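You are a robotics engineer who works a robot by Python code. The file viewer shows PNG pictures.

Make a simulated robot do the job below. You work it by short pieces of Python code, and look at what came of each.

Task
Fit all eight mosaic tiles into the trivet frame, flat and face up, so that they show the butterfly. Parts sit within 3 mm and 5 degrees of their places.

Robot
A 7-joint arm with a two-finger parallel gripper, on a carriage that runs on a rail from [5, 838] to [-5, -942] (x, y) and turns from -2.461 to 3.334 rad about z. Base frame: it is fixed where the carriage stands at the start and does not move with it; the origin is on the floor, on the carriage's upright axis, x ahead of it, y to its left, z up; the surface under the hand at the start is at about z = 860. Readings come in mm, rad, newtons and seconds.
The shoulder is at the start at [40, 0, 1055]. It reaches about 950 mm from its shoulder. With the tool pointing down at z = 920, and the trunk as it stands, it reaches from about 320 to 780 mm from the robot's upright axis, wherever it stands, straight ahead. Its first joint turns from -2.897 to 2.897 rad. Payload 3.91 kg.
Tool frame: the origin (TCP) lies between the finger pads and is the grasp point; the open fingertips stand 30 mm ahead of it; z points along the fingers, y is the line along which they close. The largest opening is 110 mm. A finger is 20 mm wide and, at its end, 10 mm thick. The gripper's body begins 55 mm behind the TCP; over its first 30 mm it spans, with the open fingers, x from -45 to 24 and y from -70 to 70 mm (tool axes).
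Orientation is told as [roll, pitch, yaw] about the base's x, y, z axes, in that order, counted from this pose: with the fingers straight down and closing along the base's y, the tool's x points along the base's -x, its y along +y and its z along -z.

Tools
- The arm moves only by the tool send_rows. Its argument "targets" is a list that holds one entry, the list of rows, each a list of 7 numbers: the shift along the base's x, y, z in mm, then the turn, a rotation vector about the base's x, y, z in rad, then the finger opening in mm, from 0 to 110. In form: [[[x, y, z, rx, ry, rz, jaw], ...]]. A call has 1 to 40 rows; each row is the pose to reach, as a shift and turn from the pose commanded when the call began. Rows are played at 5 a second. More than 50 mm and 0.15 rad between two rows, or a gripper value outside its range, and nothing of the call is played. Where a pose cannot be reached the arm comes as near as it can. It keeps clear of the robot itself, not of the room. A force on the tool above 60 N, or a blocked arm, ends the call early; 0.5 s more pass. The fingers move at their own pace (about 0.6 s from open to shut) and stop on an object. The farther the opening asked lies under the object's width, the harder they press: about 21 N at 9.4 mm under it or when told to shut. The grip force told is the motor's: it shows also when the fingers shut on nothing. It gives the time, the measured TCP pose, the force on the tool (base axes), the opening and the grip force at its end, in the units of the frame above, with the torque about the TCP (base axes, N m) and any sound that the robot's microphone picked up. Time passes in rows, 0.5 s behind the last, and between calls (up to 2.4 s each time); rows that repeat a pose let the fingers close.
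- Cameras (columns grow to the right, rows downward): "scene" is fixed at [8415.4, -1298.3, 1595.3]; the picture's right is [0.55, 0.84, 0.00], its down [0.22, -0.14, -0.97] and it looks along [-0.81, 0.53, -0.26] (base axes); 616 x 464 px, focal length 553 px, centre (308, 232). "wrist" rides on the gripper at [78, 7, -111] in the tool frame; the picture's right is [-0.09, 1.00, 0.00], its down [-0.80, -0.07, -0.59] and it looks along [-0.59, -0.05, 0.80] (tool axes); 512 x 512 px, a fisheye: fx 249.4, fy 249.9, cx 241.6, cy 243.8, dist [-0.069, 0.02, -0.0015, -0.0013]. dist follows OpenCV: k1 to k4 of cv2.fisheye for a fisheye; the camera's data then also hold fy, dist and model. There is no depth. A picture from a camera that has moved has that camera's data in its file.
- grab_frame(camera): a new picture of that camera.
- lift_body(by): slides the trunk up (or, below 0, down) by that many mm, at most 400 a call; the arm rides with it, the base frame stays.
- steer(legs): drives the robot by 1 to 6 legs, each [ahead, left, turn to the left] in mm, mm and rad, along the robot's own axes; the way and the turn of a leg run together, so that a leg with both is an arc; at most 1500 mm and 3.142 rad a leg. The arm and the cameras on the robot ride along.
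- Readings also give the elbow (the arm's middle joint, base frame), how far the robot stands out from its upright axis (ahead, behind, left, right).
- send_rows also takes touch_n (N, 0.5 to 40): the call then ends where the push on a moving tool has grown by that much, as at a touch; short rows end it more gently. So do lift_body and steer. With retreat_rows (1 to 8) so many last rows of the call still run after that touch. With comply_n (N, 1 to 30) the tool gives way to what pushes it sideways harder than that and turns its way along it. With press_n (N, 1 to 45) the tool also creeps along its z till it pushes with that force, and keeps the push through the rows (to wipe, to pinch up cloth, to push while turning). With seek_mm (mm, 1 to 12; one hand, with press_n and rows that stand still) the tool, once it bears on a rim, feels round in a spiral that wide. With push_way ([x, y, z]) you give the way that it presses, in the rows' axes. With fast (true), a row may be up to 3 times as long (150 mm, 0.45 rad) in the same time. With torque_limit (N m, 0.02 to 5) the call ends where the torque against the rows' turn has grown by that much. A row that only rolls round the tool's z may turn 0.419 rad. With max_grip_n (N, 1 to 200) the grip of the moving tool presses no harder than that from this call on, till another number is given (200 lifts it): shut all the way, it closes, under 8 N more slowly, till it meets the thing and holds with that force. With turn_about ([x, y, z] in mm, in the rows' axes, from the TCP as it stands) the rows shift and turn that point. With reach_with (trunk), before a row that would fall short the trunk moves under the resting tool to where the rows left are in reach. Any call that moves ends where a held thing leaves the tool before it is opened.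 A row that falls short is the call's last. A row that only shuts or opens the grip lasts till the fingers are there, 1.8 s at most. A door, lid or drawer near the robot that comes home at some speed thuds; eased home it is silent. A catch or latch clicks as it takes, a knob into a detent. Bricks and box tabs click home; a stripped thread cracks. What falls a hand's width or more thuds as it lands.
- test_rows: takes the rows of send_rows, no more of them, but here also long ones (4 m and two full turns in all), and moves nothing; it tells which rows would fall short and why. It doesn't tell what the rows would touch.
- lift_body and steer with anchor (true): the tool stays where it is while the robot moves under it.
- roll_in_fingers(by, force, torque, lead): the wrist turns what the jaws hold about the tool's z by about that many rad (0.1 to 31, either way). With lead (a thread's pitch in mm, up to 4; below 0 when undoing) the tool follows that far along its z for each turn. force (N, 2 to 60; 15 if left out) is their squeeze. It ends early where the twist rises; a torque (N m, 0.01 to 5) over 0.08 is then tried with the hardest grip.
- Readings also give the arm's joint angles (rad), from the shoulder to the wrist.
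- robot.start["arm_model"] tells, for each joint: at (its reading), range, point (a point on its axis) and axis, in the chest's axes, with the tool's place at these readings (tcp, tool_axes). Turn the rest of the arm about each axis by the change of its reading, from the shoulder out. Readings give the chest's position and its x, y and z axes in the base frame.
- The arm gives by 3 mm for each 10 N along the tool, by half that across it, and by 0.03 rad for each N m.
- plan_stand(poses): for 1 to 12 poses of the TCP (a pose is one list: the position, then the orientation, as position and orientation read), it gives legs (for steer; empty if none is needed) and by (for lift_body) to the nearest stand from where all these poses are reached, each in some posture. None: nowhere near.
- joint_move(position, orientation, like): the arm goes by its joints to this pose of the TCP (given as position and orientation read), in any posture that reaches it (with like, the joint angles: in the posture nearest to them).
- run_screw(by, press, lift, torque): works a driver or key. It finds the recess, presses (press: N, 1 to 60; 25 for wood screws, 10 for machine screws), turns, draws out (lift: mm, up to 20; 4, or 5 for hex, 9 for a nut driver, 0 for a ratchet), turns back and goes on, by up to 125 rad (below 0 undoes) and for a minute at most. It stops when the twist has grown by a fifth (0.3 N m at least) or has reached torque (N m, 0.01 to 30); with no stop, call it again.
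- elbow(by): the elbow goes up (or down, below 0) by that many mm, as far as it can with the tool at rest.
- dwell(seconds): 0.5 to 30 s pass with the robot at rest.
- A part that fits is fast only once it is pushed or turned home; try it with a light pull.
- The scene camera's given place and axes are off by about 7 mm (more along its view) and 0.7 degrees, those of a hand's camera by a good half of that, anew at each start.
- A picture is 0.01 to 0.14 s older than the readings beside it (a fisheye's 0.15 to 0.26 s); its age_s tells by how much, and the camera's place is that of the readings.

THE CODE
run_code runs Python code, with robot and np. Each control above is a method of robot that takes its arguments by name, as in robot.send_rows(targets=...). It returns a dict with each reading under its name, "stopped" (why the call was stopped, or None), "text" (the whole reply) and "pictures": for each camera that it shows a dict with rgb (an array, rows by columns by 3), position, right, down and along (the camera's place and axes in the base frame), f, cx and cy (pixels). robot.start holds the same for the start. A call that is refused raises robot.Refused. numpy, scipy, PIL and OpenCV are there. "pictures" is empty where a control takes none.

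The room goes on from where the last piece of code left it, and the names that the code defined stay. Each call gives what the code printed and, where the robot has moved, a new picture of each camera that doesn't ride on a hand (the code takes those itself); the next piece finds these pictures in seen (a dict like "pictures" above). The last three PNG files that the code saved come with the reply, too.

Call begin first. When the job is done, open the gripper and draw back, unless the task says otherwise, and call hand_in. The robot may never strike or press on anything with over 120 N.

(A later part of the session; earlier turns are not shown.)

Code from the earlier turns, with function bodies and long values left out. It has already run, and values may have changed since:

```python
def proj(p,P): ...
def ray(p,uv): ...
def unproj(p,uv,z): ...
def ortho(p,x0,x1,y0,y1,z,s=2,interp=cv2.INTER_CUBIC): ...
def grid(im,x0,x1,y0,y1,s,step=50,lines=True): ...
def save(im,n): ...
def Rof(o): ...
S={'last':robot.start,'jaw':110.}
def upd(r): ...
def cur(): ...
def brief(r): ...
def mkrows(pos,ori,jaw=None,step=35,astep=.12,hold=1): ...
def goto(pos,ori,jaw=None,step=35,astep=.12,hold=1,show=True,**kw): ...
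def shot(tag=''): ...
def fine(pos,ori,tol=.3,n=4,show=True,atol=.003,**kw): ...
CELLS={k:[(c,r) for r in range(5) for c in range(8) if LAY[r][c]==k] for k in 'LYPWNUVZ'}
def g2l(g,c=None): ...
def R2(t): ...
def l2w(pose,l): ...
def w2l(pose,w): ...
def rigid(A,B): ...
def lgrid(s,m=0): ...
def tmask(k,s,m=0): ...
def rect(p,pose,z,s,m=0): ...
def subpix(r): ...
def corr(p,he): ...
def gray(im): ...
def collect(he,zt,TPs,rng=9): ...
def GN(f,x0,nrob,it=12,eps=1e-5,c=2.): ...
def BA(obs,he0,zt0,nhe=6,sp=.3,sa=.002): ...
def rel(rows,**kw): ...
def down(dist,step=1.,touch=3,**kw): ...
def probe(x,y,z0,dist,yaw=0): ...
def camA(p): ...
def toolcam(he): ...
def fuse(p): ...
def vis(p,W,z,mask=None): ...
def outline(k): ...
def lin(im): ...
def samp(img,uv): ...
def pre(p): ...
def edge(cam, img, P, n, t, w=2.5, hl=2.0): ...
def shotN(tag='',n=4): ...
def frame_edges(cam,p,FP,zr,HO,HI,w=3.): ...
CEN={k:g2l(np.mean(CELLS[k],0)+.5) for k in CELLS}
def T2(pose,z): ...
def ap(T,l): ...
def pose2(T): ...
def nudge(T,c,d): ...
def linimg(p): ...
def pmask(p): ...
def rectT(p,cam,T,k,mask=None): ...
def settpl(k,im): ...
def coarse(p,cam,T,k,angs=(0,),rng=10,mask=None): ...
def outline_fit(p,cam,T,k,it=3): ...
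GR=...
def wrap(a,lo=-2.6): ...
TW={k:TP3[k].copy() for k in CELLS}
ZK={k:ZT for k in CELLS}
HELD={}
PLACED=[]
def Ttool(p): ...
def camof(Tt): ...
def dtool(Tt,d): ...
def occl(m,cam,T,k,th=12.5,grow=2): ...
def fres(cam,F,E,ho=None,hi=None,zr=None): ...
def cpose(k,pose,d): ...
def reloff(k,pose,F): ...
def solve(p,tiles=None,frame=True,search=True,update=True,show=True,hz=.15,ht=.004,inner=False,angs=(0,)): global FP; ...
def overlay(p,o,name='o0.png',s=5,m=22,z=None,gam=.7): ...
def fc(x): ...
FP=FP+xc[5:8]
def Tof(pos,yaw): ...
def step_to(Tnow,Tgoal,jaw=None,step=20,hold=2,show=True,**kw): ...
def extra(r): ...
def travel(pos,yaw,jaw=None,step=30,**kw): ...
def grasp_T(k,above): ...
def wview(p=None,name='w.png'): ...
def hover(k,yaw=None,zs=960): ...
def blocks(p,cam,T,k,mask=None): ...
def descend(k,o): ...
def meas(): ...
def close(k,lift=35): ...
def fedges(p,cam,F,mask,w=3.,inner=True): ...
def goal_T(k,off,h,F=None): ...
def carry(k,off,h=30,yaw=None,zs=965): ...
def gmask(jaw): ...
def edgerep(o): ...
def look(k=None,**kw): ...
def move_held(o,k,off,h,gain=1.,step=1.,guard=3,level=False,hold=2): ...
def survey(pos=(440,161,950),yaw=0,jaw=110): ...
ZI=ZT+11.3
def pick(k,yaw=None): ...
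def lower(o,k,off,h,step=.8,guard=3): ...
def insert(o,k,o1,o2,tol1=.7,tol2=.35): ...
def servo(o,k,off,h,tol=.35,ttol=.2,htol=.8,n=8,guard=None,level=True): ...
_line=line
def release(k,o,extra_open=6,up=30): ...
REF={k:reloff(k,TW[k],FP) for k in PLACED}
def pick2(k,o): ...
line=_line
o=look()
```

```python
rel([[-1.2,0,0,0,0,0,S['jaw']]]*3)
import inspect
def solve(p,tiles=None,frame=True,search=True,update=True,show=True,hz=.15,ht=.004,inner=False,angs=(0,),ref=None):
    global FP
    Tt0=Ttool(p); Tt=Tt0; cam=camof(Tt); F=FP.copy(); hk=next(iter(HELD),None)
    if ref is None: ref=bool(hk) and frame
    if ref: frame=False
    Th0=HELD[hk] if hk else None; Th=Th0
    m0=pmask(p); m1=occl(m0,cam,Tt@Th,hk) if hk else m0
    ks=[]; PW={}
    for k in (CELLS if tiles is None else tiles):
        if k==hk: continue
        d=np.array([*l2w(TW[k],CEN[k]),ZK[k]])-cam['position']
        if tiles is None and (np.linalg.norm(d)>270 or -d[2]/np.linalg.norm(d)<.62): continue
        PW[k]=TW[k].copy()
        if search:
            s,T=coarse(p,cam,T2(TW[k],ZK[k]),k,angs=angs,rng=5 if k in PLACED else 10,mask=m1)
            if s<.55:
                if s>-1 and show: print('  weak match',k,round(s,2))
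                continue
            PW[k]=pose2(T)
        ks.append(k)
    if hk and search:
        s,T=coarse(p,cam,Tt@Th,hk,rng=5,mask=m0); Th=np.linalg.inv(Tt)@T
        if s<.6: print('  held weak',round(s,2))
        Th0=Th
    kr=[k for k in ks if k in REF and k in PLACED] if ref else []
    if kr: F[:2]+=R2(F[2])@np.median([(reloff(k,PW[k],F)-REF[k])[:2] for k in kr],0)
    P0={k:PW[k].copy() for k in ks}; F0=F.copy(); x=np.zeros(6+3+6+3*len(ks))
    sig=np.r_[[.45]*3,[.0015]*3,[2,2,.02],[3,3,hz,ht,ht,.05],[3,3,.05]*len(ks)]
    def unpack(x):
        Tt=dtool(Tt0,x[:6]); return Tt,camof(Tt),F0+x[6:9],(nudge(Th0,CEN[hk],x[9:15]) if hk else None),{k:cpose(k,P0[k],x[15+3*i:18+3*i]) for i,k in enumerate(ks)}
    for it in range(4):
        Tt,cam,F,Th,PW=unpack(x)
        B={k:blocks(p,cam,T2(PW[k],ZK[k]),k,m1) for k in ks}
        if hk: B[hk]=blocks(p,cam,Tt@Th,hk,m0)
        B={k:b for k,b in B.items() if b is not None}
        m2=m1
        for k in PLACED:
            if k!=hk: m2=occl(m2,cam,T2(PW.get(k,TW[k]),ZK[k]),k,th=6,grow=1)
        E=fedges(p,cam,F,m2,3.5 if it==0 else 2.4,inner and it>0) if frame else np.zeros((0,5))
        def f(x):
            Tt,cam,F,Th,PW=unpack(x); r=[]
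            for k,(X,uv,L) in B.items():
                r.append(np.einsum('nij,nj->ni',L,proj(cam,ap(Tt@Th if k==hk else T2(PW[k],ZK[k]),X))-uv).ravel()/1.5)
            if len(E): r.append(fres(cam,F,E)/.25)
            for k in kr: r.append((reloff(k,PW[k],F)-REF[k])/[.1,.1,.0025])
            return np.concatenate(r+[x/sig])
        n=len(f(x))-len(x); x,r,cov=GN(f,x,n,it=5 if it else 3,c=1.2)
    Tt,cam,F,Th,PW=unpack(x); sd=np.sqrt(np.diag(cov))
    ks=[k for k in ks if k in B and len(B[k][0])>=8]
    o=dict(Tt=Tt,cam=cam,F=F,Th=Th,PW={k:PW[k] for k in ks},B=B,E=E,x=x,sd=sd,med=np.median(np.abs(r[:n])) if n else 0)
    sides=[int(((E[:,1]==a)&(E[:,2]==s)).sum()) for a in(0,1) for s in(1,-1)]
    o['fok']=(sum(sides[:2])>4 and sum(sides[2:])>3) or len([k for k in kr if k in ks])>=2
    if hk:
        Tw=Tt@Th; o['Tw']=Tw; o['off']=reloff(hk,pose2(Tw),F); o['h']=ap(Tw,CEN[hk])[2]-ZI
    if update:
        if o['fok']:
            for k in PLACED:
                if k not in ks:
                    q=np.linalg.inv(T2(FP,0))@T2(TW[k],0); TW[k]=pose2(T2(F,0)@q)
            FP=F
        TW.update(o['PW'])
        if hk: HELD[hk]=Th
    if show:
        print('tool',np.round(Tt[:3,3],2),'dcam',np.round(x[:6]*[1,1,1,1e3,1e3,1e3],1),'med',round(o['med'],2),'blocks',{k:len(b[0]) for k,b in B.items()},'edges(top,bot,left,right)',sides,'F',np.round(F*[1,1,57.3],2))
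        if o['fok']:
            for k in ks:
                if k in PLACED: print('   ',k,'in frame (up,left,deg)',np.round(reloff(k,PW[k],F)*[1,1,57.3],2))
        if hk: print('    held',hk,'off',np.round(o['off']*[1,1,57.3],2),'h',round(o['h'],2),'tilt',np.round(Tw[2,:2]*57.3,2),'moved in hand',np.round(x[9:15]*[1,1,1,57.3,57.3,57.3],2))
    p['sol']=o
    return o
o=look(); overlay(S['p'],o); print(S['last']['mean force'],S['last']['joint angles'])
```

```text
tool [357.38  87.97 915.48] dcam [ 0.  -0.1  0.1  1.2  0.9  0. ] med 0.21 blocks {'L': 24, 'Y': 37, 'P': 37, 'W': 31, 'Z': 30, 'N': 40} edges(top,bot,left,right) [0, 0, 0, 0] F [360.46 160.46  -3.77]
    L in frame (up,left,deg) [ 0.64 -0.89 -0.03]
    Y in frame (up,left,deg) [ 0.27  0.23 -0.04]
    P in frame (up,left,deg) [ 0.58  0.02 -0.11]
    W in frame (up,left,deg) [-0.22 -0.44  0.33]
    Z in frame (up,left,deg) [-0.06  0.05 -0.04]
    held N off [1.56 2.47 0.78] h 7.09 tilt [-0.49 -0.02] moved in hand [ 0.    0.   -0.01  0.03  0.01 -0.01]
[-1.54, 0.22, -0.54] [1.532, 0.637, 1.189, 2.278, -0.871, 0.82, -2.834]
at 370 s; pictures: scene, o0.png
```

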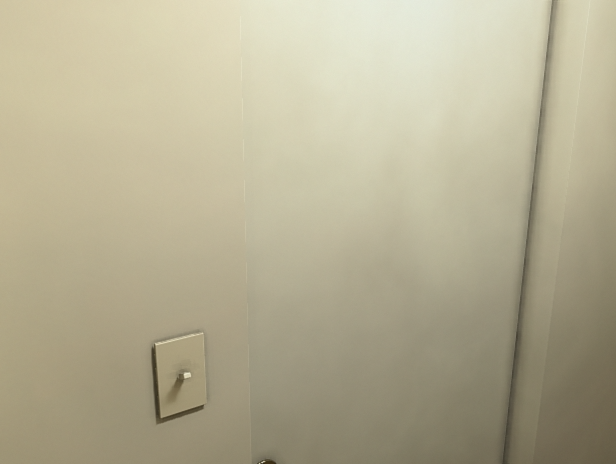

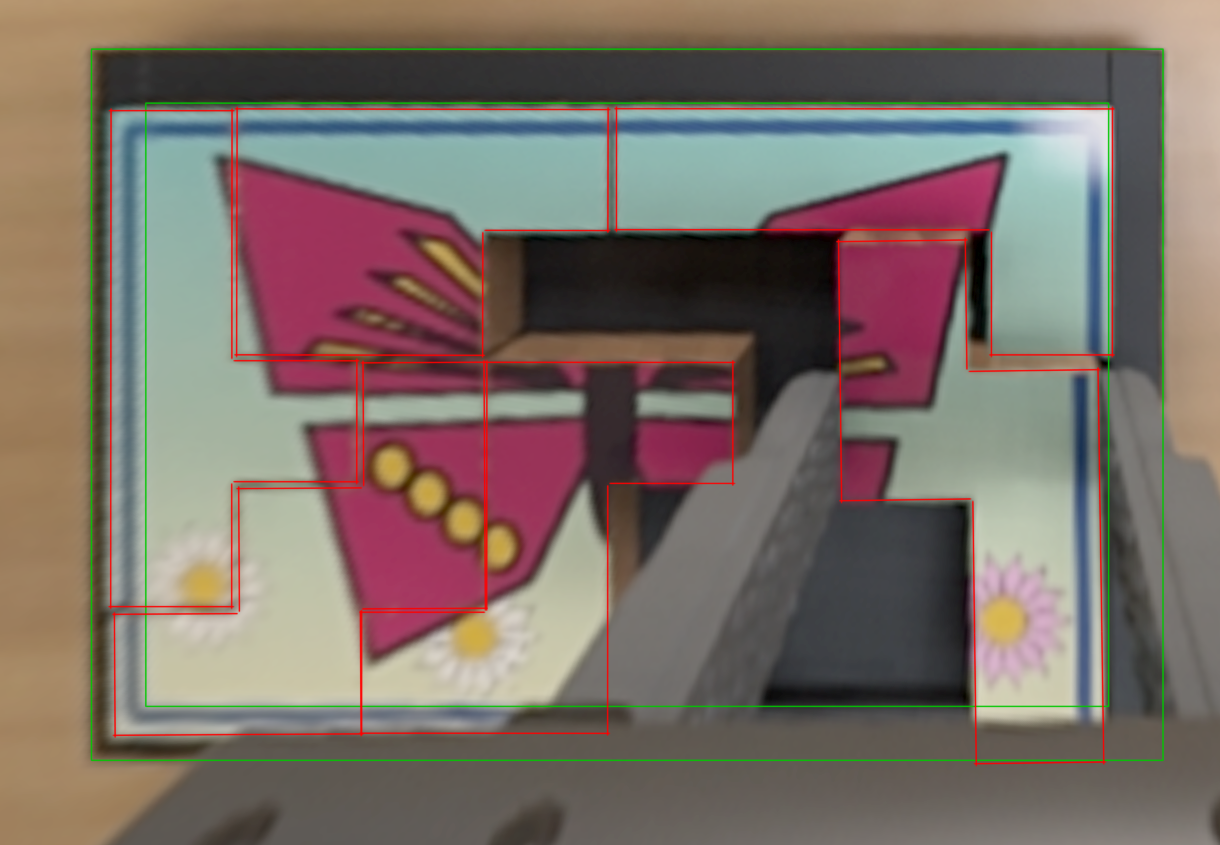

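```python
o=servo(o,'N',(0.35,2.5),7.5,tol=(.35,1),ttol=.3,htol=1.2,guard=None,n=10,level=True)
o=lower(o,'N',(0.35,2.5),1.3)
if not o['stopped']:
    o=servo(o,'N',(0.1,-0.4),1.,tol=.4,ttol=.3,htol=1.,guard=3,level=False,n=8)
```

```text
N off [0.15 2.4  0.26] h 6.4 tilt [-0.1  -0.11] F [360.8 161.4  -3.7] force [-0.07, 0.07, -1.02] inhand [ 0.11 -0.26 25.38] 
    N off [0.42 1.74 0.43] h 2.31 tilt [-0.12 -0.09] F [361.3 162.1  -3.9] force [0.35, -0.12, -1.06] inhand [ 0.1  -0.26 25.37] 
    N off [ 0.8   0.3  -0.07] h 0.75 tilt [-0.04  0.02] F [361.7 162.1  -3.8] force [-0.22, 0.06, -0.01] inhand [ 0.11 -0.26 25.37] 
    N off [-0.56 -0.03 -0.08] h 0.67 tilt [-0.02 -0.  ] F [360.6 161.4  -3.8] force [0.29, 0.08, 0.12] inhand [ 0.11 -0.26 25.37] 
    N off [ 0.29 -0.49 -0.07] h 0.75 tilt [-0.09  0.02] F [360.6 161.4  -3.8] force [0.01, 0.16, -0.02] inhand [ 0.1  -0.26 25.38]
at 377 s; pictures: scene
```

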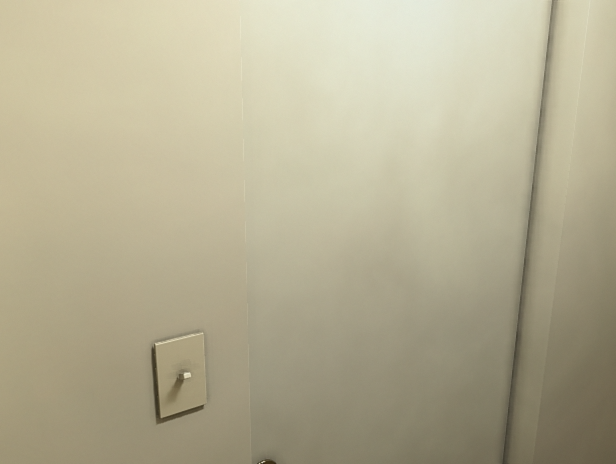

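```python
def release(k,o,extra_open=6,up=30):
    w=GR[k][2]; print('before',np.round(o['off']*[1,1,57.3],2))
    r=rel([[0,0,0,0,0,0,j] for j in (w-5,w-1,w+3,w+extra_open,w+extra_open)]); extra(r); print('w',r['gripper_width'],'F',r['ft_force'])
    TW[k]=pose2(o['Tw']); ZK[k]=ZI; HELD.clear(); PLACED.append(k)
    o=look(show=False,ref=True); print('after opening',np.round(reloff(k,TW[k],o['F'])*[1,1,57.3],2))
    j=S['jaw']; r=rel([[0,0,z,0,0,0,j] for z in (2,5,10,18,up,up,up)]); extra(r)
    return look(ref=True)
o=release('N',o)
o=survey((440,150,955)); REF={k:reloff(k,TW[k],FP) for k in PLACED}
```

```text
before [ 0.29 -0.49 -0.07]
w 55.8 F [1.3, -0.2, -0.1]
after opening [-0.02 -0.44 -0.04]
tool [355.86  85.76 939.41] dcam [-0.1 -0.   0.   1.3 -1.6  0.1] med 0.29 blocks {'L': 32, 'Y': 36, 'P': 37, 'W': 37, 'N': 33, 'Z': 34} edges(top,bot,left,right) [0, 0, 0, 0] F [361.04 161.86  -3.83]
    L in frame (up,left,deg) [ 0.61 -0.76 -0.05]
    Y in frame (up,left,deg) [ 0.2   0.27 -0.02]
    P in frame (up,left,deg) [ 0.55  0.03 -0.08]
    W in frame (up,left,deg) [-0.16 -0.43  0.24]
    N in frame (up,left,deg) [-0.05 -0.4  -0.03]
    Z in frame (up,left,deg) [-0.03  0.04 -0.04]
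  at [400.1, 119.1, 952.7] [0.002, -0.001, 1.536] [1.265, 0.422, 0.976, 2.187, -0.504, 0.777, -1.494]
  at [438.3, 148.5, 955.3] [-0.003, 0.0, 0.0] [0.826, 0.363, 0.583, 2.105, -0.291, 0.752, -0.059]
tool [439.77 149.39 955.51] dcam [-0.1 -0.1 -0.   2.7 -3.2  0. ] med 0.24 blocks {'L': 37, 'Y': 38, 'P': 42, 'W': 42, 'N': 27, 'Z': 40} edges(top,bot,left,right) [31, 40, 20, 20] F [362.42 162.24  -3.88]
    L in frame (up,left,deg) [ 0.66 -0.62  0.01]
    Y in frame (up,left,deg) [ 0.27  0.13 -0.06]
    P in frame (up,left,deg) [ 0.58  0.04 -0.07]
    W in frame (up,left,deg) [-0.18 -0.58  0.36]
    N in frame (up,left,deg) [ 0.01 -0.3   0.02]
    Z in frame (up,left,deg) [ 0.01  0.   -0.03]
{(0, 0, 1): (31, 0.04), (0, 0, -1): (29, -0.01), (0, 1, 1): (20, -0.01), (0, 1, -1): (20, -0.01), (1, 0, -1): (11, 0.05)}
at 388 s; pictures: scene, o0.png
```

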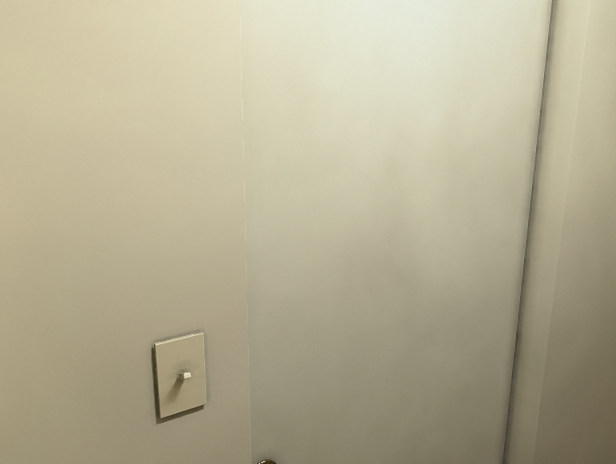

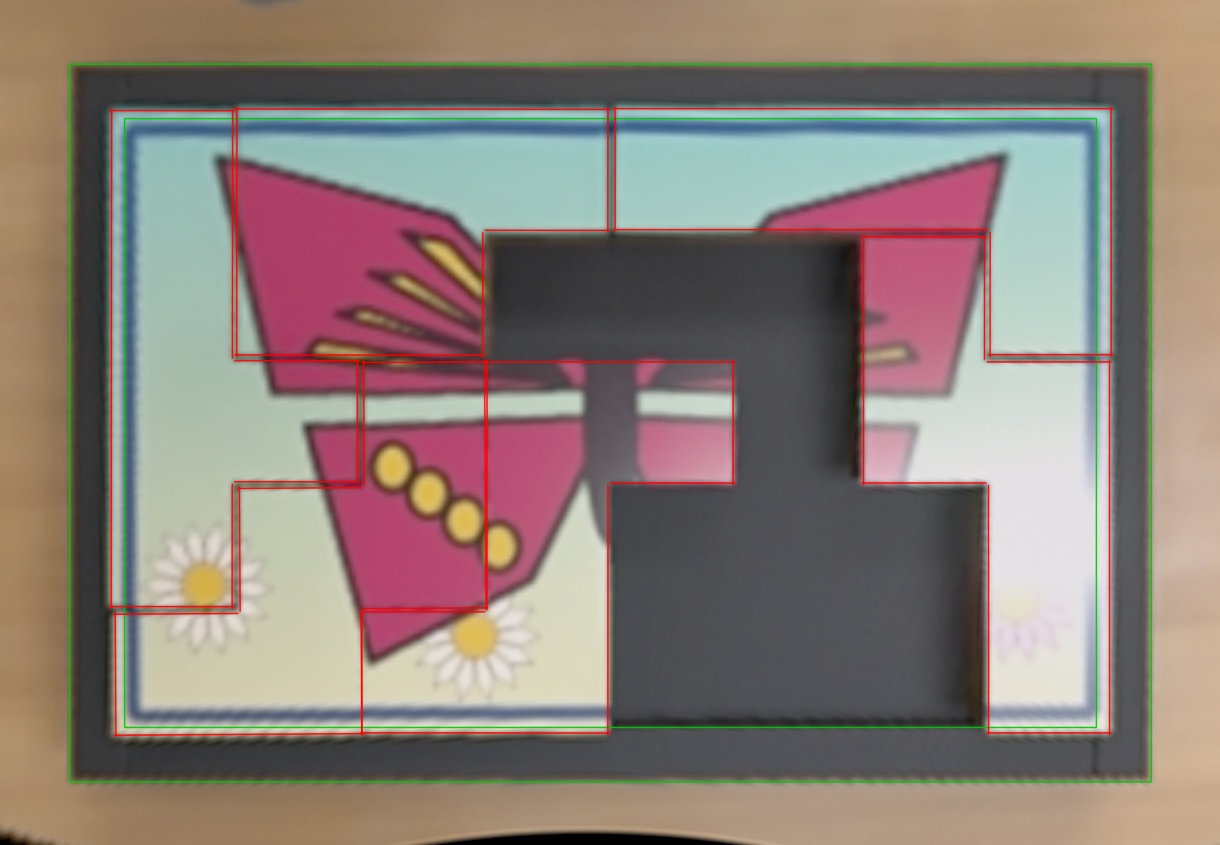

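```python
GR['U']=((5.5,4.5),-np.pi/2,25)
o=hover('U'); wview()
```

```text
at [647.8, 20.4, 957.7] [-0.001, 0.001, -2.097] [0.433, 0.874, 0.047, 1.096, -0.038, 1.175, 1.707]
tool [648.49  19.37 958.74] dcam [ 0.   0.   1.1 -1.2  0.7  0. ] med 0.2 blocks {'U': 54} edges(top,bot,left,right) [0, 0, 0, 0] F [362.42 162.24  -3.88]
  step [ -0.65  -2.32 -36.95] [-0.01 -0.07 -0.06] F [0.21, -0.03, -0.24] 
tool [648.13  15.08 920.7 ] dcam [-0.   0.   0.3 -0.6  0.5 -0. ] med 0.16 blocks {'U': 52} edges(top,bot,left,right) [0, 0, 0, 0] F [362.42 162.24  -3.88]
err [-0.9   1.43  1.09]
at 393 s; pictures: scene, w.png
```

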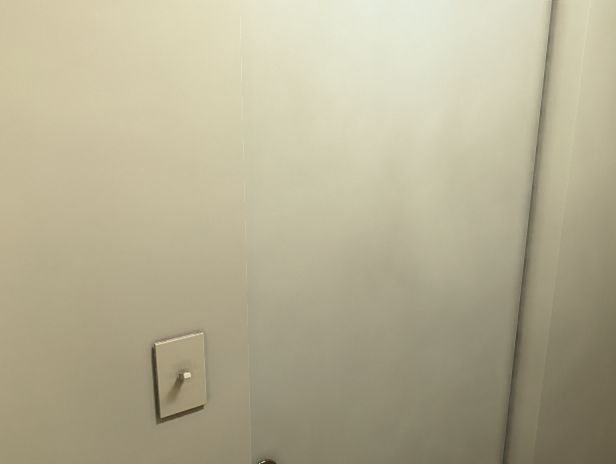

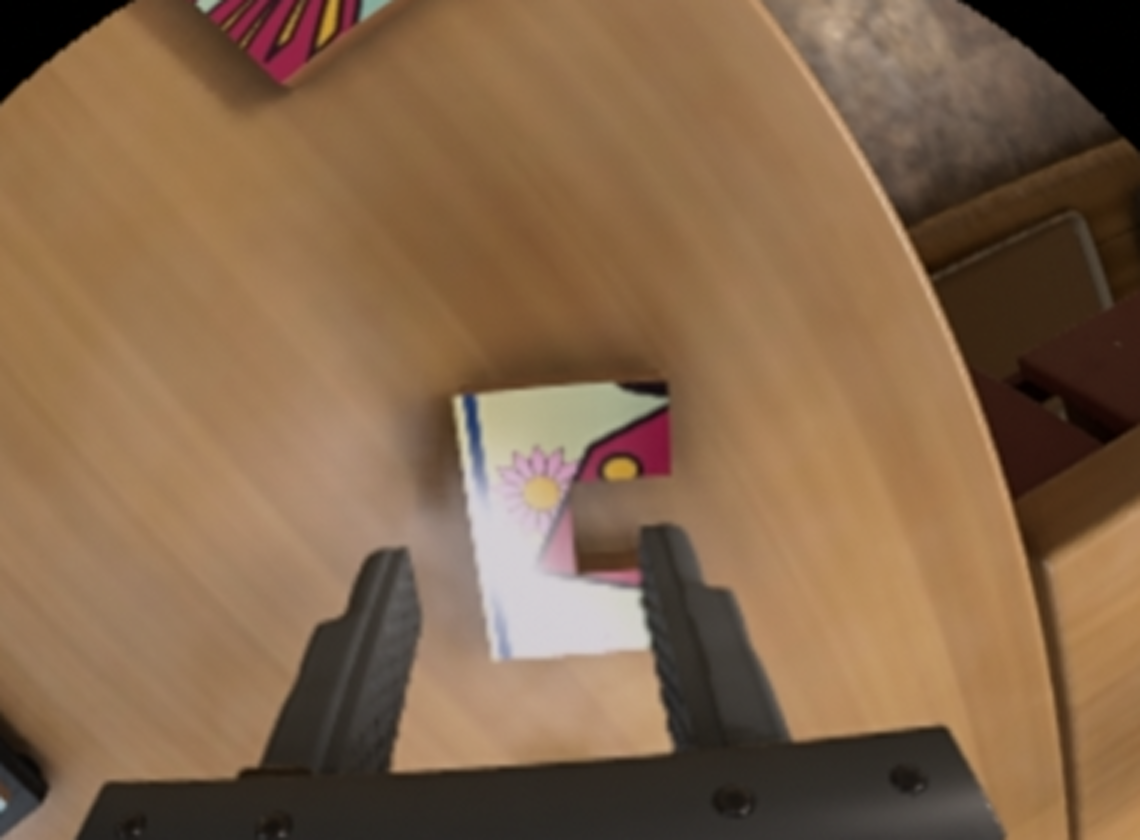

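```python
step_to(o['Tt'],grasp_T('U',8),step=5); o=look(tiles=['U'],frame=False,show=False); print(np.round(grasp_T('U',8)[:3,3]-o['Tt'][:3,3],2))
o=pick2('U',o); wview()
```

```text
step [ -0.9    1.43 -10.91] [-0.02 -0.   -0.23] F [0.07, -0.08, -0.29] 
[ 0.25  1.41 -1.26]
  step [ 0.25  1.41 -6.26] [ 0.03 -0.07  0.26] F [-0.12, -0.28, -0.28] 
tool [647.57  17.9  904.29] dcam [-0.  -0.  -0.7  0.5 -0.3 -0. ] med 0.14 blocks {'U': 43} edges(top,bot,left,right) [0, 0, 0, 0] F [362.42 162.24  -3.88]
err [-0.8  -0.48  0.51]
  step [-0.8  -0.48 -7.49] [-0.05  0.03  0.24] F [0.14, -0.02, -0.11] 
tool [646.62  17.03 897.5 ] dcam [ 0.   0.   0.2 -0.3  0.4 -0. ] med 0.13 blocks {'U': 42} edges(top,bot,left,right) [0, 0, 0, 0] F [362.42 162.24  -3.88]
err [ 1.13 -1.11 -0.7 ] [ 0.   -0.05 -0.21]
  step [ 0.85 -0.83 -0.53] [ 0.   -0.05 -0.21] F [0.11, 0.27, 0.39] 
  step [ 0.54  0.31 -0.69] [ 0.02 -0.06 -0.2 ] F [-0.23, 0.08, -0.17] 
err [ 0.57 -0.76  0.01]
pos [645.6, 19.2, 896.6] ori [0.008, -0.003, -2.104] F [0.3, 0.1, -0.2] T [0.01, 0.0, 0.0] w 23.6 g 20.6 stop None t 400.1
   > mean force: [0.05, 0.12, -0.06]
   > joints allow a turn about the tool's z of: [1.745, -5.236]
tool [646.53  18.23 896.71] dcam [-0.  -0.  -0.2 -0.1  0.3  0. ] med 0.16 blocks {'U': 37} edges(top,bot,left,right) [0, 0, 0, 0] F [362.42 162.24  -3.88]
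grip point in tool [-0.12 -0.42 24.92]
pos [647.1, 18.0, 930.8] ori [0.006, -0.003, -2.104] F [0.6, 0.6, -0.7] T [0.01, 0.02, 0.02] w 23.6 g 20.8 stop None t 402.0
   > mean force: [-0.07, -0.3, -0.78]
   > joints allow a turn about the tool's z of: [1.571, -5.236]
tool [647.44  17.21 930.31] dcam [ 0. -0.  0.  0.  0.  0.] med 0.13 blocks {'U': 33} edges(top,bot,left,right) [0, 0, 0, 0] F [362.42 162.24  -3.88]
    held U off [342.88 -92.36 -26.9 ] h 22.51 tilt [0.29 0.22] moved in hand [ 0.01  0.14  0.22  0.2  -0.34  0.03]
grip point in tool [ 0.02 -0.41 24.75] normal [ -0.37   0.13 -57.3 ]
at 402 s; pictures: scene, w.png
```

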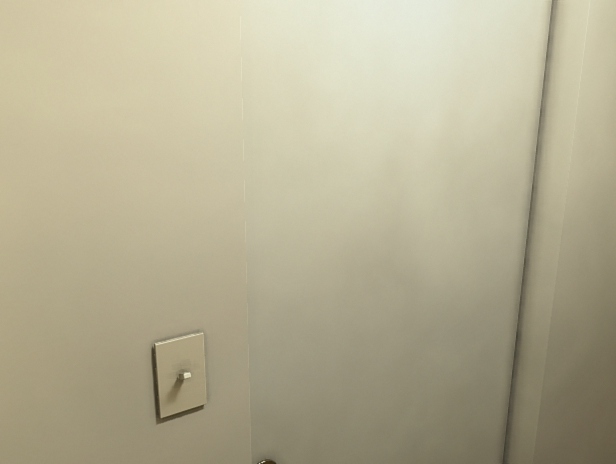

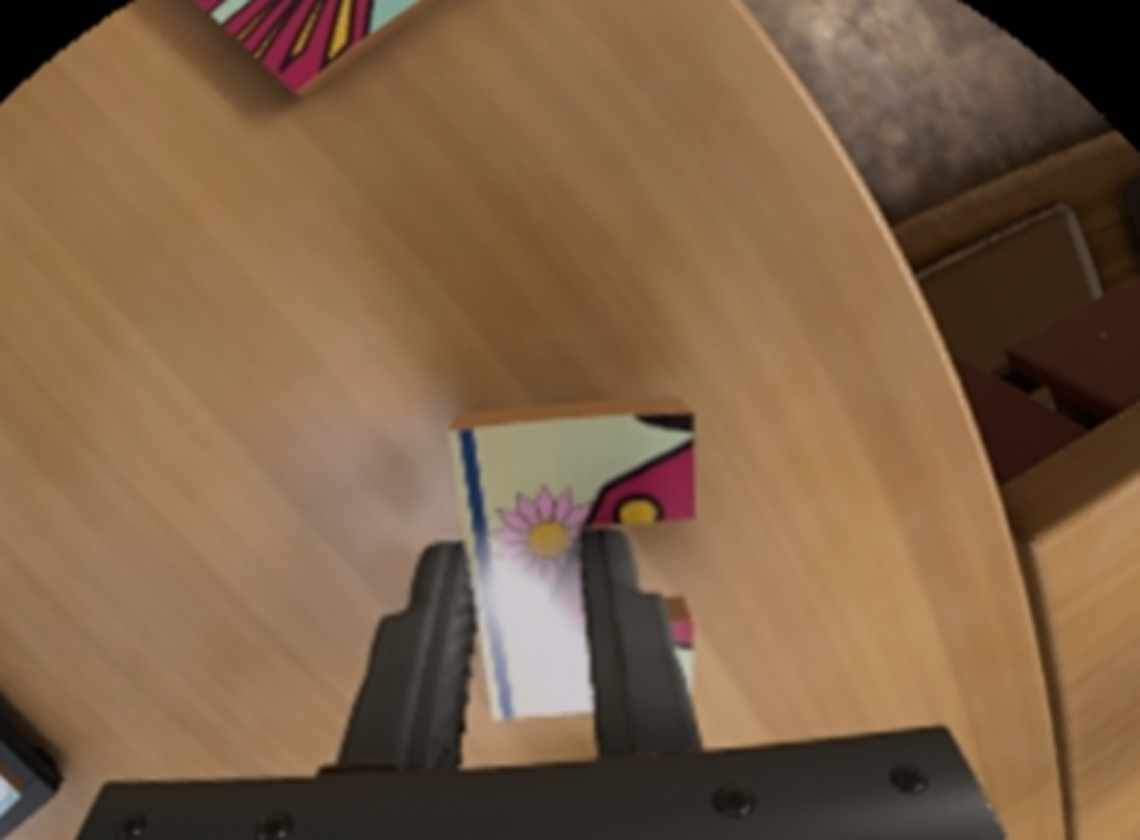

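```python
o=carry('U',(-2.5,-.15),22); overlay(S['p'],o)
o=servo(o,'U',(-2.5,-.15),15.5,tol=.8,htol=2,ttol=.35)
o=servo(o,'U',(-2.5,-.15),13.7,tol=(.9,.3),htol=.9,ttol=.3,guard=3,n=10,level=False)
o=lower(o,'U',(-2.5,-.15),8.5)
```

```text
at [310.0, 126.0, 964.1] [-0.002, 0.008, -1.636] [0.649, 0.066, 0.12, 2.417, -0.005, 0.665, 1.108]
tool [310.4  125.72 965.44] dcam [-0.1  0.1  1.  -1.7 -0.1  0. ] med 0.26 blocks {'L': 35, 'Y': 31, 'P': 41, 'W': 41, 'N': 13, 'Z': 36, 'U': 33} edges(top,bot,left,right) [0, 0, 0, 0] F [361.49 162.01  -3.92]
    L in frame (up,left,deg) [ 0.64 -0.47 -0.03]
    Y in frame (up,left,deg) [ 0.35  0.07 -0.03]
    P in frame (up,left,deg) [ 0.65  0.02 -0.12]
    W in frame (up,left,deg) [-0.22 -0.62  0.45]
    N in frame (up,left,deg) [ 0.01 -0.26  0.14]
    Z in frame (up,left,deg) [-0.06  0.   -0.01]
    held U off [ 1.01 -2.12 -0.14] h 57.43 tilt [-0.34  0.71] moved in hand [-0.04 -0.07 -0.11 -0.02  0.09 -0.02]
  step [ -3.49   2.5  -35.49] [-0.73 -0.29  0.14] F [0.14, -0.03, -0.97] 
tool [305.95 130.01 931.49] dcam [-0.1  0.   0.7 -0.6 -0.2 -0. ] med 0.21 blocks {'L': 38, 'Y': 32, 'P': 42, 'W': 38, 'N': 16, 'Z': 37, 'U': 34} edges(top,bot,left,right) [0, 0, 0, 0] F [361.03 161.48  -3.79]
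    L in frame (up,left,deg) [ 0.65 -0.56 -0.08]
    Y in frame (up,left,deg) [ 0.34  0.09 -0.02]
    P in frame (up,left,deg) [ 0.64  0.04 -0.15]
    W in frame (up,left,deg) [-0.22 -0.6   0.46]
    N in frame (up,left,deg) [ 0.01 -0.28  0.12]
    Z in frame (up,left,deg) [-0.05 -0.   -0.  ]
    held U off [-3.27  2.21 -0.42] h 23.62 tilt [ 0.1  -0.24] moved in hand [-0.12  0.08  0.05 -0.01  0.07 -0.27]
    U off [-3.5  -1.26  0.05] h 13.79 tilt [ 0.01 -0.2 ] F [361.3 162.2  -3.8] force [-0.02, -0.39, -0.97] inhand [ 0.08 -0.56 24.75] 
    U off [-3.44 -1.06  0.15] h 15.6 tilt [-0.05 -0.18] F [360.7 161.2  -3.8] force [0.08, -0.32, -0.92] inhand [ 0.06 -0.53 24.73] 
    U off [-2.06 -0.64  0.18] h 16.45 tilt [-0.13 -0.23] F [360.9 161.6  -3.9] force [-0.07, -0.23, -0.66] inhand [ 0.05 -0.52 24.71] 
    U off [-1.24  0.41  0.21] h 13.49 tilt [-0.09 -0.11] F [360.3 161.4  -3.9] force [-0.24, 0.0, -0.61] inhand [ 0.06 -0.5  24.72] 
    U off [-1.76 -0.48  0.18] h 13.24 tilt [-0.12 -0.1 ] F [360.9 162.1  -3.9] force [0.11, 0.0, -0.91] inhand [ 0.06 -0.52 24.7 ] 
    U off [-2.74 -0.09 -0.32] h 12.9 tilt [-0.62  0.14] F [361.3 161.3  -3.8] force [-0.05, -0.01, -0.64] inhand [ 0.05 -0.53 24.69] 
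    U off [-2.77 -0.06 -0.36] h 13.74 tilt [-0.66  0.14] F [360.1 161.2  -3.8] force [-0.38, 0.08, -0.63] inhand [ 0.07 -0.54 24.67] 
    U off [-3.57  0.47  0.27] h 13.39 tilt [-0.64  0.21] F [360.1 161.8  -3.9] force [-0.35, -0.22, -0.92] inhand [ 0.02 -0.48 24.69] 
    U off [-2.23 -0.28  0.27] h 13.17 tilt [-0.66  0.21] F [360.6 161.5  -3.9] force [0.17, -0.04, -1.03] inhand [ 0.02 -0.48 24.7 ] 
    U off [-3.41 -0.76  0.23] h 8.68 tilt [-0.69  0.21] F [361.3 161.2  -3.9] force [0.03, -0.47, -0.94] inhand [ 0.04 -0.5  24.71]
at 422 s; pictures: scene, o0.png
```

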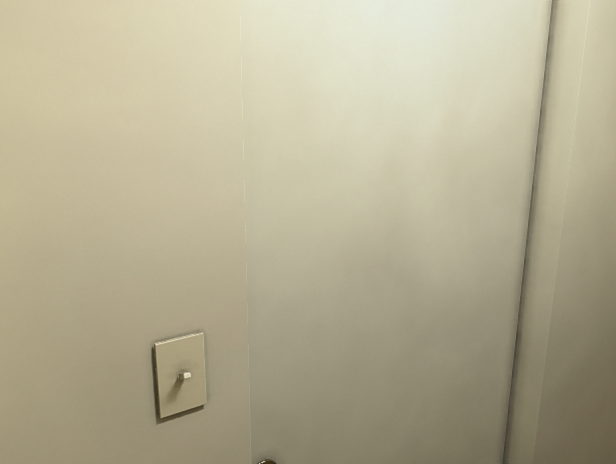

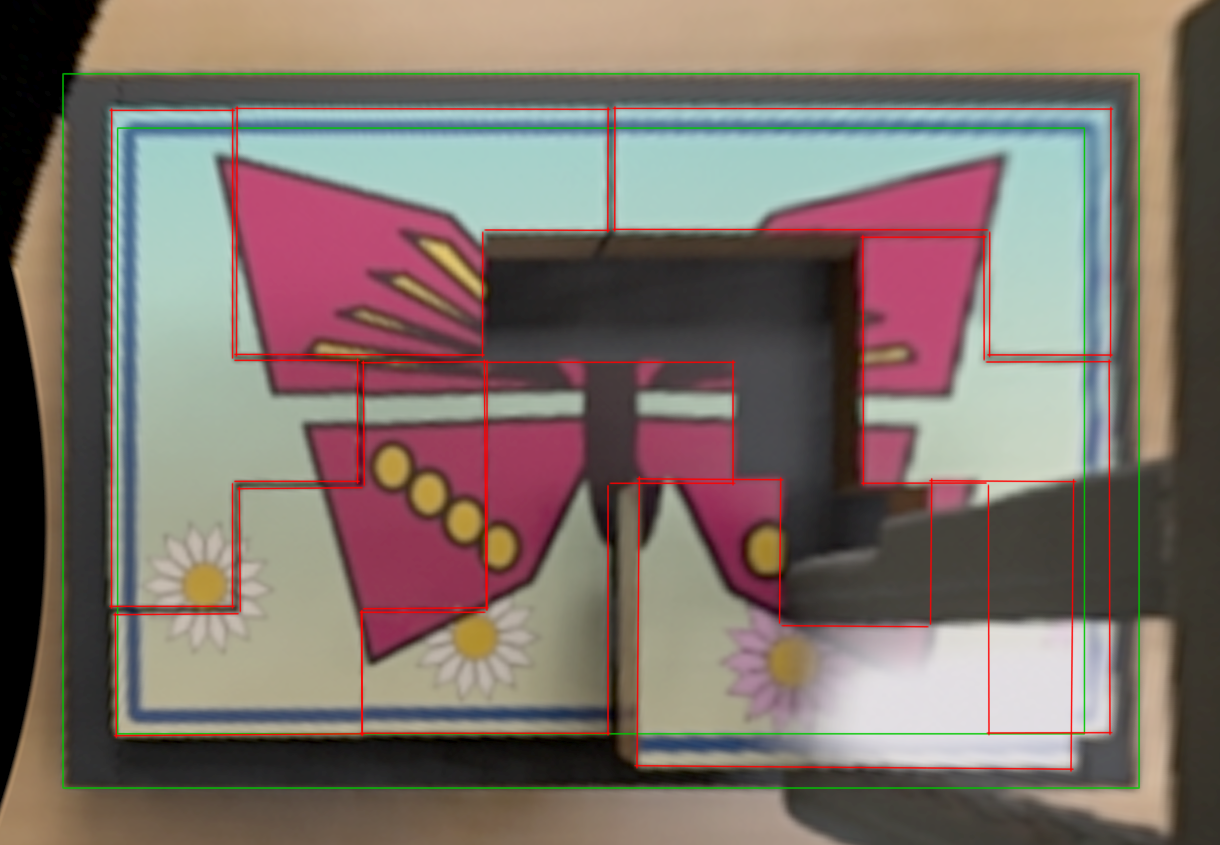

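```python
o=servo(o,'U',(0,-.15),7.5,tol=(.33,.5),ttol=.35,htol=1.3,guard=3,n=10,level=True)
o=lower(o,'U',(0,-.15),1.3)
```

```text
U off [ 0.51 -0.16 -0.4 ] h 6.81 tilt [0.16 0.16] F [361.3 161.4  -3.8] force [-0.25, 0.08, -0.72] inhand [ 0.09 -0.55 24.71] 
    U off [ 0.52 -0.16 -0.41] h 6.82 tilt [0.12 0.2 ] F [361.2 161.4  -3.8] force [-0.59, -0.02, -0.55] inhand [ 0.1  -0.55 24.71] 
    U off [0.1  0.15 0.04] h 7.0 tilt [0.1  0.25] F [361.  161.   -3.9] force [0.17, 0.28, -0.53] inhand [ 0.12 -0.56 24.71] 
    U off [ 0.59 -0.94  0.06] h 2.19 tilt [0.01 0.31] F [361.3 161.6  -3.9] force [0.37, 0.35, -0.69] inhand [ 0.12 -0.56 24.7 ]
at 429 s; pictures: scene
```

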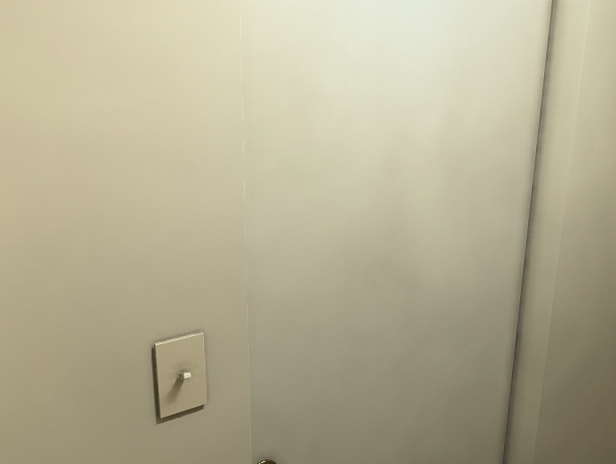

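```python
o=servo(o,'U',(-.2,-.15),0.8,tol=(.4,.25),ttol=.3,htol=.9,guard=3,n=10,level=False)
```

```text
U off [ 0.51 -0.92  0.01] h 1.01 tilt [0.01 0.27] F [361.  161.3  -3.8] force [0.11, -0.22, -0.83] inhand [ 0.13 -0.56 24.68] 
    U off [-0.37 -0.4  -0.05] h 0.79 tilt [0.01 0.31] F [360.9 161.6  -3.9] force [-0.18, 0.18, -1.01] inhand [ 0.2  -0.59 24.65] 
    U off [-0.76  0.98 -0.1 ] h 0.51 tilt [0.03 0.45] F [361.5 161.8  -3.8] force [-0.21, -0.24, -0.69] inhand [ 0.24 -0.59 24.65] 
    U off [ 0.13  0.48 -0.02] h 0.5 tilt [-0.05  0.42] F [360.4 161.9  -3.9] force [-0.25, 0.11, -0.41] inhand [ 0.19 -0.58 24.63] 
    U off [-0.97 -0.39 -0.17] h 0.57 tilt [0.04 0.43] F [361.  161.4  -3.8] force [1.22, -0.65, 0.05] inhand [ 0.23 -0.56 24.62] 
    U off [-0.89 -0.35 -0.1 ] h 0.51 tilt [-0.05  0.48] F [360.9 161.4  -3.8] force [0.65, -0.22, 0.06] inhand [ 0.25 -0.58 24.6 ] 
    U off [ 0.48  0.03 -0.07] h 1.31 tilt [-0.05  0.47] F [360.8 161.3  -3.8] force [-0.38, 0.01, -0.79] inhand [ 0.26 -0.59 24.58] 
    U off [-0.02 -0.85 -0.03] h 1.05 tilt [-0.08  0.49] F [361.2 162.1  -3.8] force [-0.44, 0.35, -0.92] inhand [ 0.21 -0.57 24.59] 
    U off [ 0.   -0.86 -0.02] h 1.06 tilt [-0.11  0.51] F [361.2 162.1  -3.8] force [0.26, 0.32, -0.69] inhand [ 0.2  -0.57 24.61] 
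    U off [-0.4   0.53 -0.07] h 0.82 tilt [-0.1   0.53] F [361.5 160.6  -3.8] force [0.01, 0.2, -0.48] inhand [ 0.24 -0.58 24.6 ]
at 442 s; pictures: scene
```

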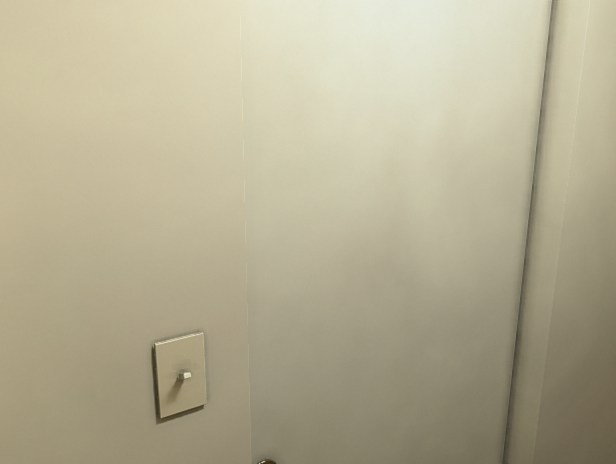

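```python
def creep(o,k,off,tol,h=None,htol=1.,n=14,mx=.3):
    off=np.array(off,float); tol=np.broadcast_to(tol,2)
    for i in range(n):
        e=off-o['off'][:2]; eh=0 if h is None else h-o['h']
        if (np.abs(e)<tol).all() and abs(eh)<htol: break
        d=np.where(np.abs(e)>.7*tol,np.clip(.5*e,-mx,mx),0); d=R2(o['F'][2])@d
        dz=np.clip(.5*eh,-mx,mx) if abs(eh)>.7*htol else 0
        r=rel([[*d,dz,0,0,0,S['jaw']]]*3); extra(r); o=look(show=False); line(o)
        if np.linalg.norm(S['last']['mean force'])>4: print('force'); break
    return o
o=creep(o,'U',(-.2,-.1),(.6,.3))
```

```text
U off [-0.4   0.53 -0.1 ] h 0.82 tilt [-0.12  0.54] F [361.5 160.6  -3.8] force [0.11, 0.17, -0.72] inhand [ 0.25 -0.59 24.6 ] 
    U off [-0.42  0.54 -0.1 ] h 0.83 tilt [-0.12  0.55] F [361.5 160.6  -3.8] force [-0.25, -0.34, -0.6] inhand [ 0.26 -0.59 24.59] 
    U off [-0.06 -0.89 -0.04] h 1.65 tilt [-0.2   0.59] F [361.1 161.1  -3.8] force [0.02, 0.29, -0.86] inhand [ 0.2  -0.57 24.61] 
    U off [ 0.48  0.1  -0.07] h 0.53 tilt [-0.18  0.62] F [361.2 160.5  -3.9] force [-0.22, -0.2, -0.75] inhand [ 0.26 -0.59 24.59] 
    U off [-0.44  0.13 -0.11] h 1.55 tilt [-0.2  0.6] F [361.3 161.9  -3.8] force [-0.07, -0.31, -0.89] inhand [ 0.28 -0.59 24.59]
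at 445 s; pictures: scene
```

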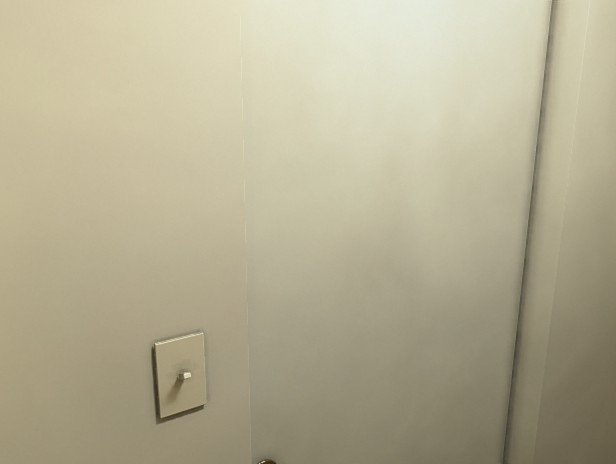

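```python
o=release('U',o)
o=survey((425,150,955)); REF={k:reloff(k,TW[k],FP) for k in PLACED}
```

```text
before [-0.44  0.13 -0.11]
w 33.6 F [0.1, 0.0, 0.1]
after opening [-0.45 -0.19  0.16]
tool [309.21 127.31 938.9 ] dcam [-0.   0.1  0.1 -1.7 -0.2  0. ] med 0.28 blocks {'L': 38, 'Y': 30, 'P': 42, 'W': 39, 'N': 14, 'U': 23, 'Z': 39} edges(top,bot,left,right) [0, 0, 0, 0] F [361.21 160.7   -3.82]
    L in frame (up,left,deg) [ 0.53 -0.44 -0.07]
    Y in frame (up,left,deg) [ 0.35  0.11 -0.07]
    P in frame (up,left,deg) [ 0.61  0.02 -0.2 ]
    W in frame (up,left,deg) [-0.24 -0.59  0.41]
    N in frame (up,left,deg) [ 0.75 -0.39  0.06]
    U in frame (up,left,deg) [-0.31 -0.33  0.6 ]
    Z in frame (up,left,deg) [-0.    0.03  0.13]
  at [427.3, 150.5, 953.5] [-0.002, 0.001, -0.004] [0.707, 0.316, 0.429, 2.145, -0.201, 0.717, -0.145]
tool [426.76 150.81 952.35] dcam [-0.1 -0.1 -0.7  1.4 -2.   0. ] med 0.24 blocks {'L': 37, 'Y': 38, 'P': 40, 'W': 42, 'N': 23, 'U': 22, 'Z': 40} edges(top,bot,left,right) [27, 31, 20, 20] F [361.6  161.91  -3.98]
    L in frame (up,left,deg) [ 0.57 -0.61 -0.03]
    Y in frame (up,left,deg) [ 0.14  0.11 -0.01]
    P in frame (up,left,deg) [ 0.45 -0.01  0.07]
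    W in frame (up,left,deg) [-0.28 -0.63  0.39]
    N in frame (up,left,deg) [ 0.87 -0.62  0.  ]
    U in frame (up,left,deg) [-0.09 -0.4   0.6 ]
    Z in frame (up,left,deg) [0.03 0.02 0.19]
{(0, 0, 1): (27, 0.05), (0, 0, -1): (31, 0.01), (0, 1, 1): (20, 0.01), (0, 1, -1): (20, 0.01)}
at 453 s; pictures: scene, o0.png
```

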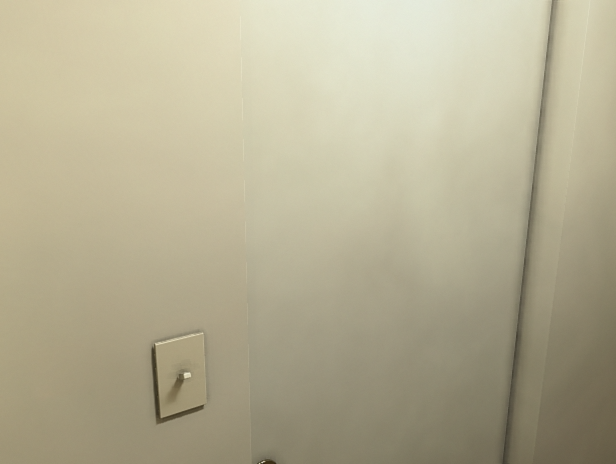

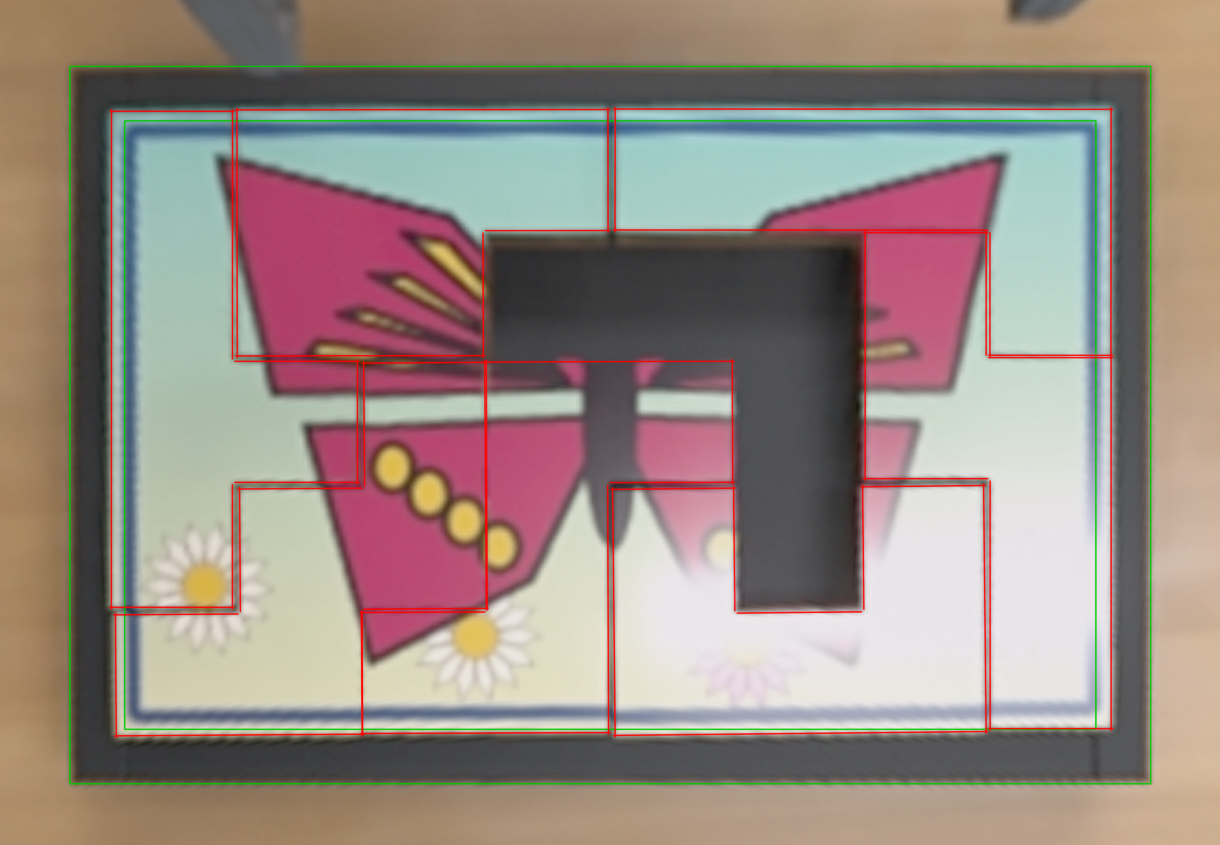

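```python
DEPTH=4.5
o=hover('V'); wview()
step_to(o['Tt'],grasp_T('V',8),step=5); o=look(tiles=['V'],frame=False,show=False)
o=pick2('V',o); wview()
```

```text
at [681.5, 178.8, 959.6] [-0.005, -0.005, -1.543] [0.183, 0.838, 0.047, 1.168, -0.045, 1.141, 1.41]
tool [682.41 178.9  959.56] dcam [ 0.   0.   0.1 -0.4  0.1 -0. ] med 0.17 blocks {'V': 35} edges(top,bot,left,right) [0, 0, 0, 0] F [361.6  161.91  -3.98]
  step [  0.08   0.41 -37.76] [ 0.32 -0.23 -0.16] F [-0.06, -0.16, -0.05] 
tool [682.75 180.   920.5 ] dcam [-0.   0.   0.1 -0.5 -0.1  0. ] med 0.13 blocks {'V': 32} edges(top,bot,left,right) [0, 0, 0, 0] F [361.6  161.91  -3.98]
err [0.74 1.39 1.29]
  step [  0.74   1.39 -10.71] [-0.08  0.16  0.  ] F [-0.06, -0.29, 0.09] 
  step [ 1.    0.51 -5.33] [-0.06  0.18 -0.15] F [0.22, 0.03, -0.2] 
tool [684.   182.04 906.22] dcam [ 0.  -0.  -0.1  0.2 -0.2 -0. ] med 0.13 blocks {'V': 31} edges(top,bot,left,right) [0, 0, 0, 0] F [361.6  161.91  -3.98]
err [-0.09 -1.42 -1.43]
  step [-0.09 -1.42 -8.93] [-0.08  0.16 -0.08] F [0.36, 0.31, 0.24] 
tool [682.82 181.44 896.9 ] dcam [ 0.   0.   0.3 -0.6 -0.2  0. ] med 0.13 blocks {'V': 31} edges(top,bot,left,right) [0, 0, 0, 0] F [361.6  161.91  -3.98]
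err [ 0.28 -0.96  0.4 ] [-0.08  0.12 -0.16]
  step [ 0.21 -0.72  0.3 ] [-0.08  0.12 -0.16] F [0.01, -0.17, 0.02] 
err [-0.2  -0.17 -0.14]
pos [683.7, 182.1, 897.9] ori [-0.001, -0.005, -1.561] F [-0.1, 0.5, -0.1] T [0.01, -0.02, 0.0] w 23.4 g 20.4 stop None t 463.6
   > mean force: [0.17, 0.2, 0.04]
   > joints allow a turn about the tool's z of: [2.094, -4.887]
tool [684.46 180.78 897.44] dcam [ 0.  -0.  -0.7  0.3  0.1  0. ] med 0.23 blocks {'V': 31} edges(top,bot,left,right) [0, 0, 0, 0] F [361.6  161.91  -3.98]
grip point in tool [-0.13 -0.34 25.65]
pos [683.2, 181.2, 932.4] ori [-0.002, -0.005, -1.561] F [-0.4, 0.2, -0.4] T [0.03, 0.02, -0.03] w 23.4 g 20.3 stop None t 465.6
   > mean force: [-0.28, 0.05, -0.66]
   > joints allow a turn about the tool's z of: [1.92, -4.887]
tool [683.66 180.63 932.94] dcam [ 0. -0. -0.  0. -0. -0.] med 0.21 blocks {'V': 30} edges(top,bot,left,right) [0, 0, 0, 0] F [361.6  161.91  -3.98]
    held V off [325.27  55.14 -85.44] h 25.31 tilt [-0.62 -0.47] moved in hand [-0.61 -0.07  1.12 -0.38  0.7  -0.27]
grip point in tool [ 0.54 -0.37 24.3 ] normal [ -0.97   0.33 -57.29]
at 466 s; pictures: scene, w.png
```

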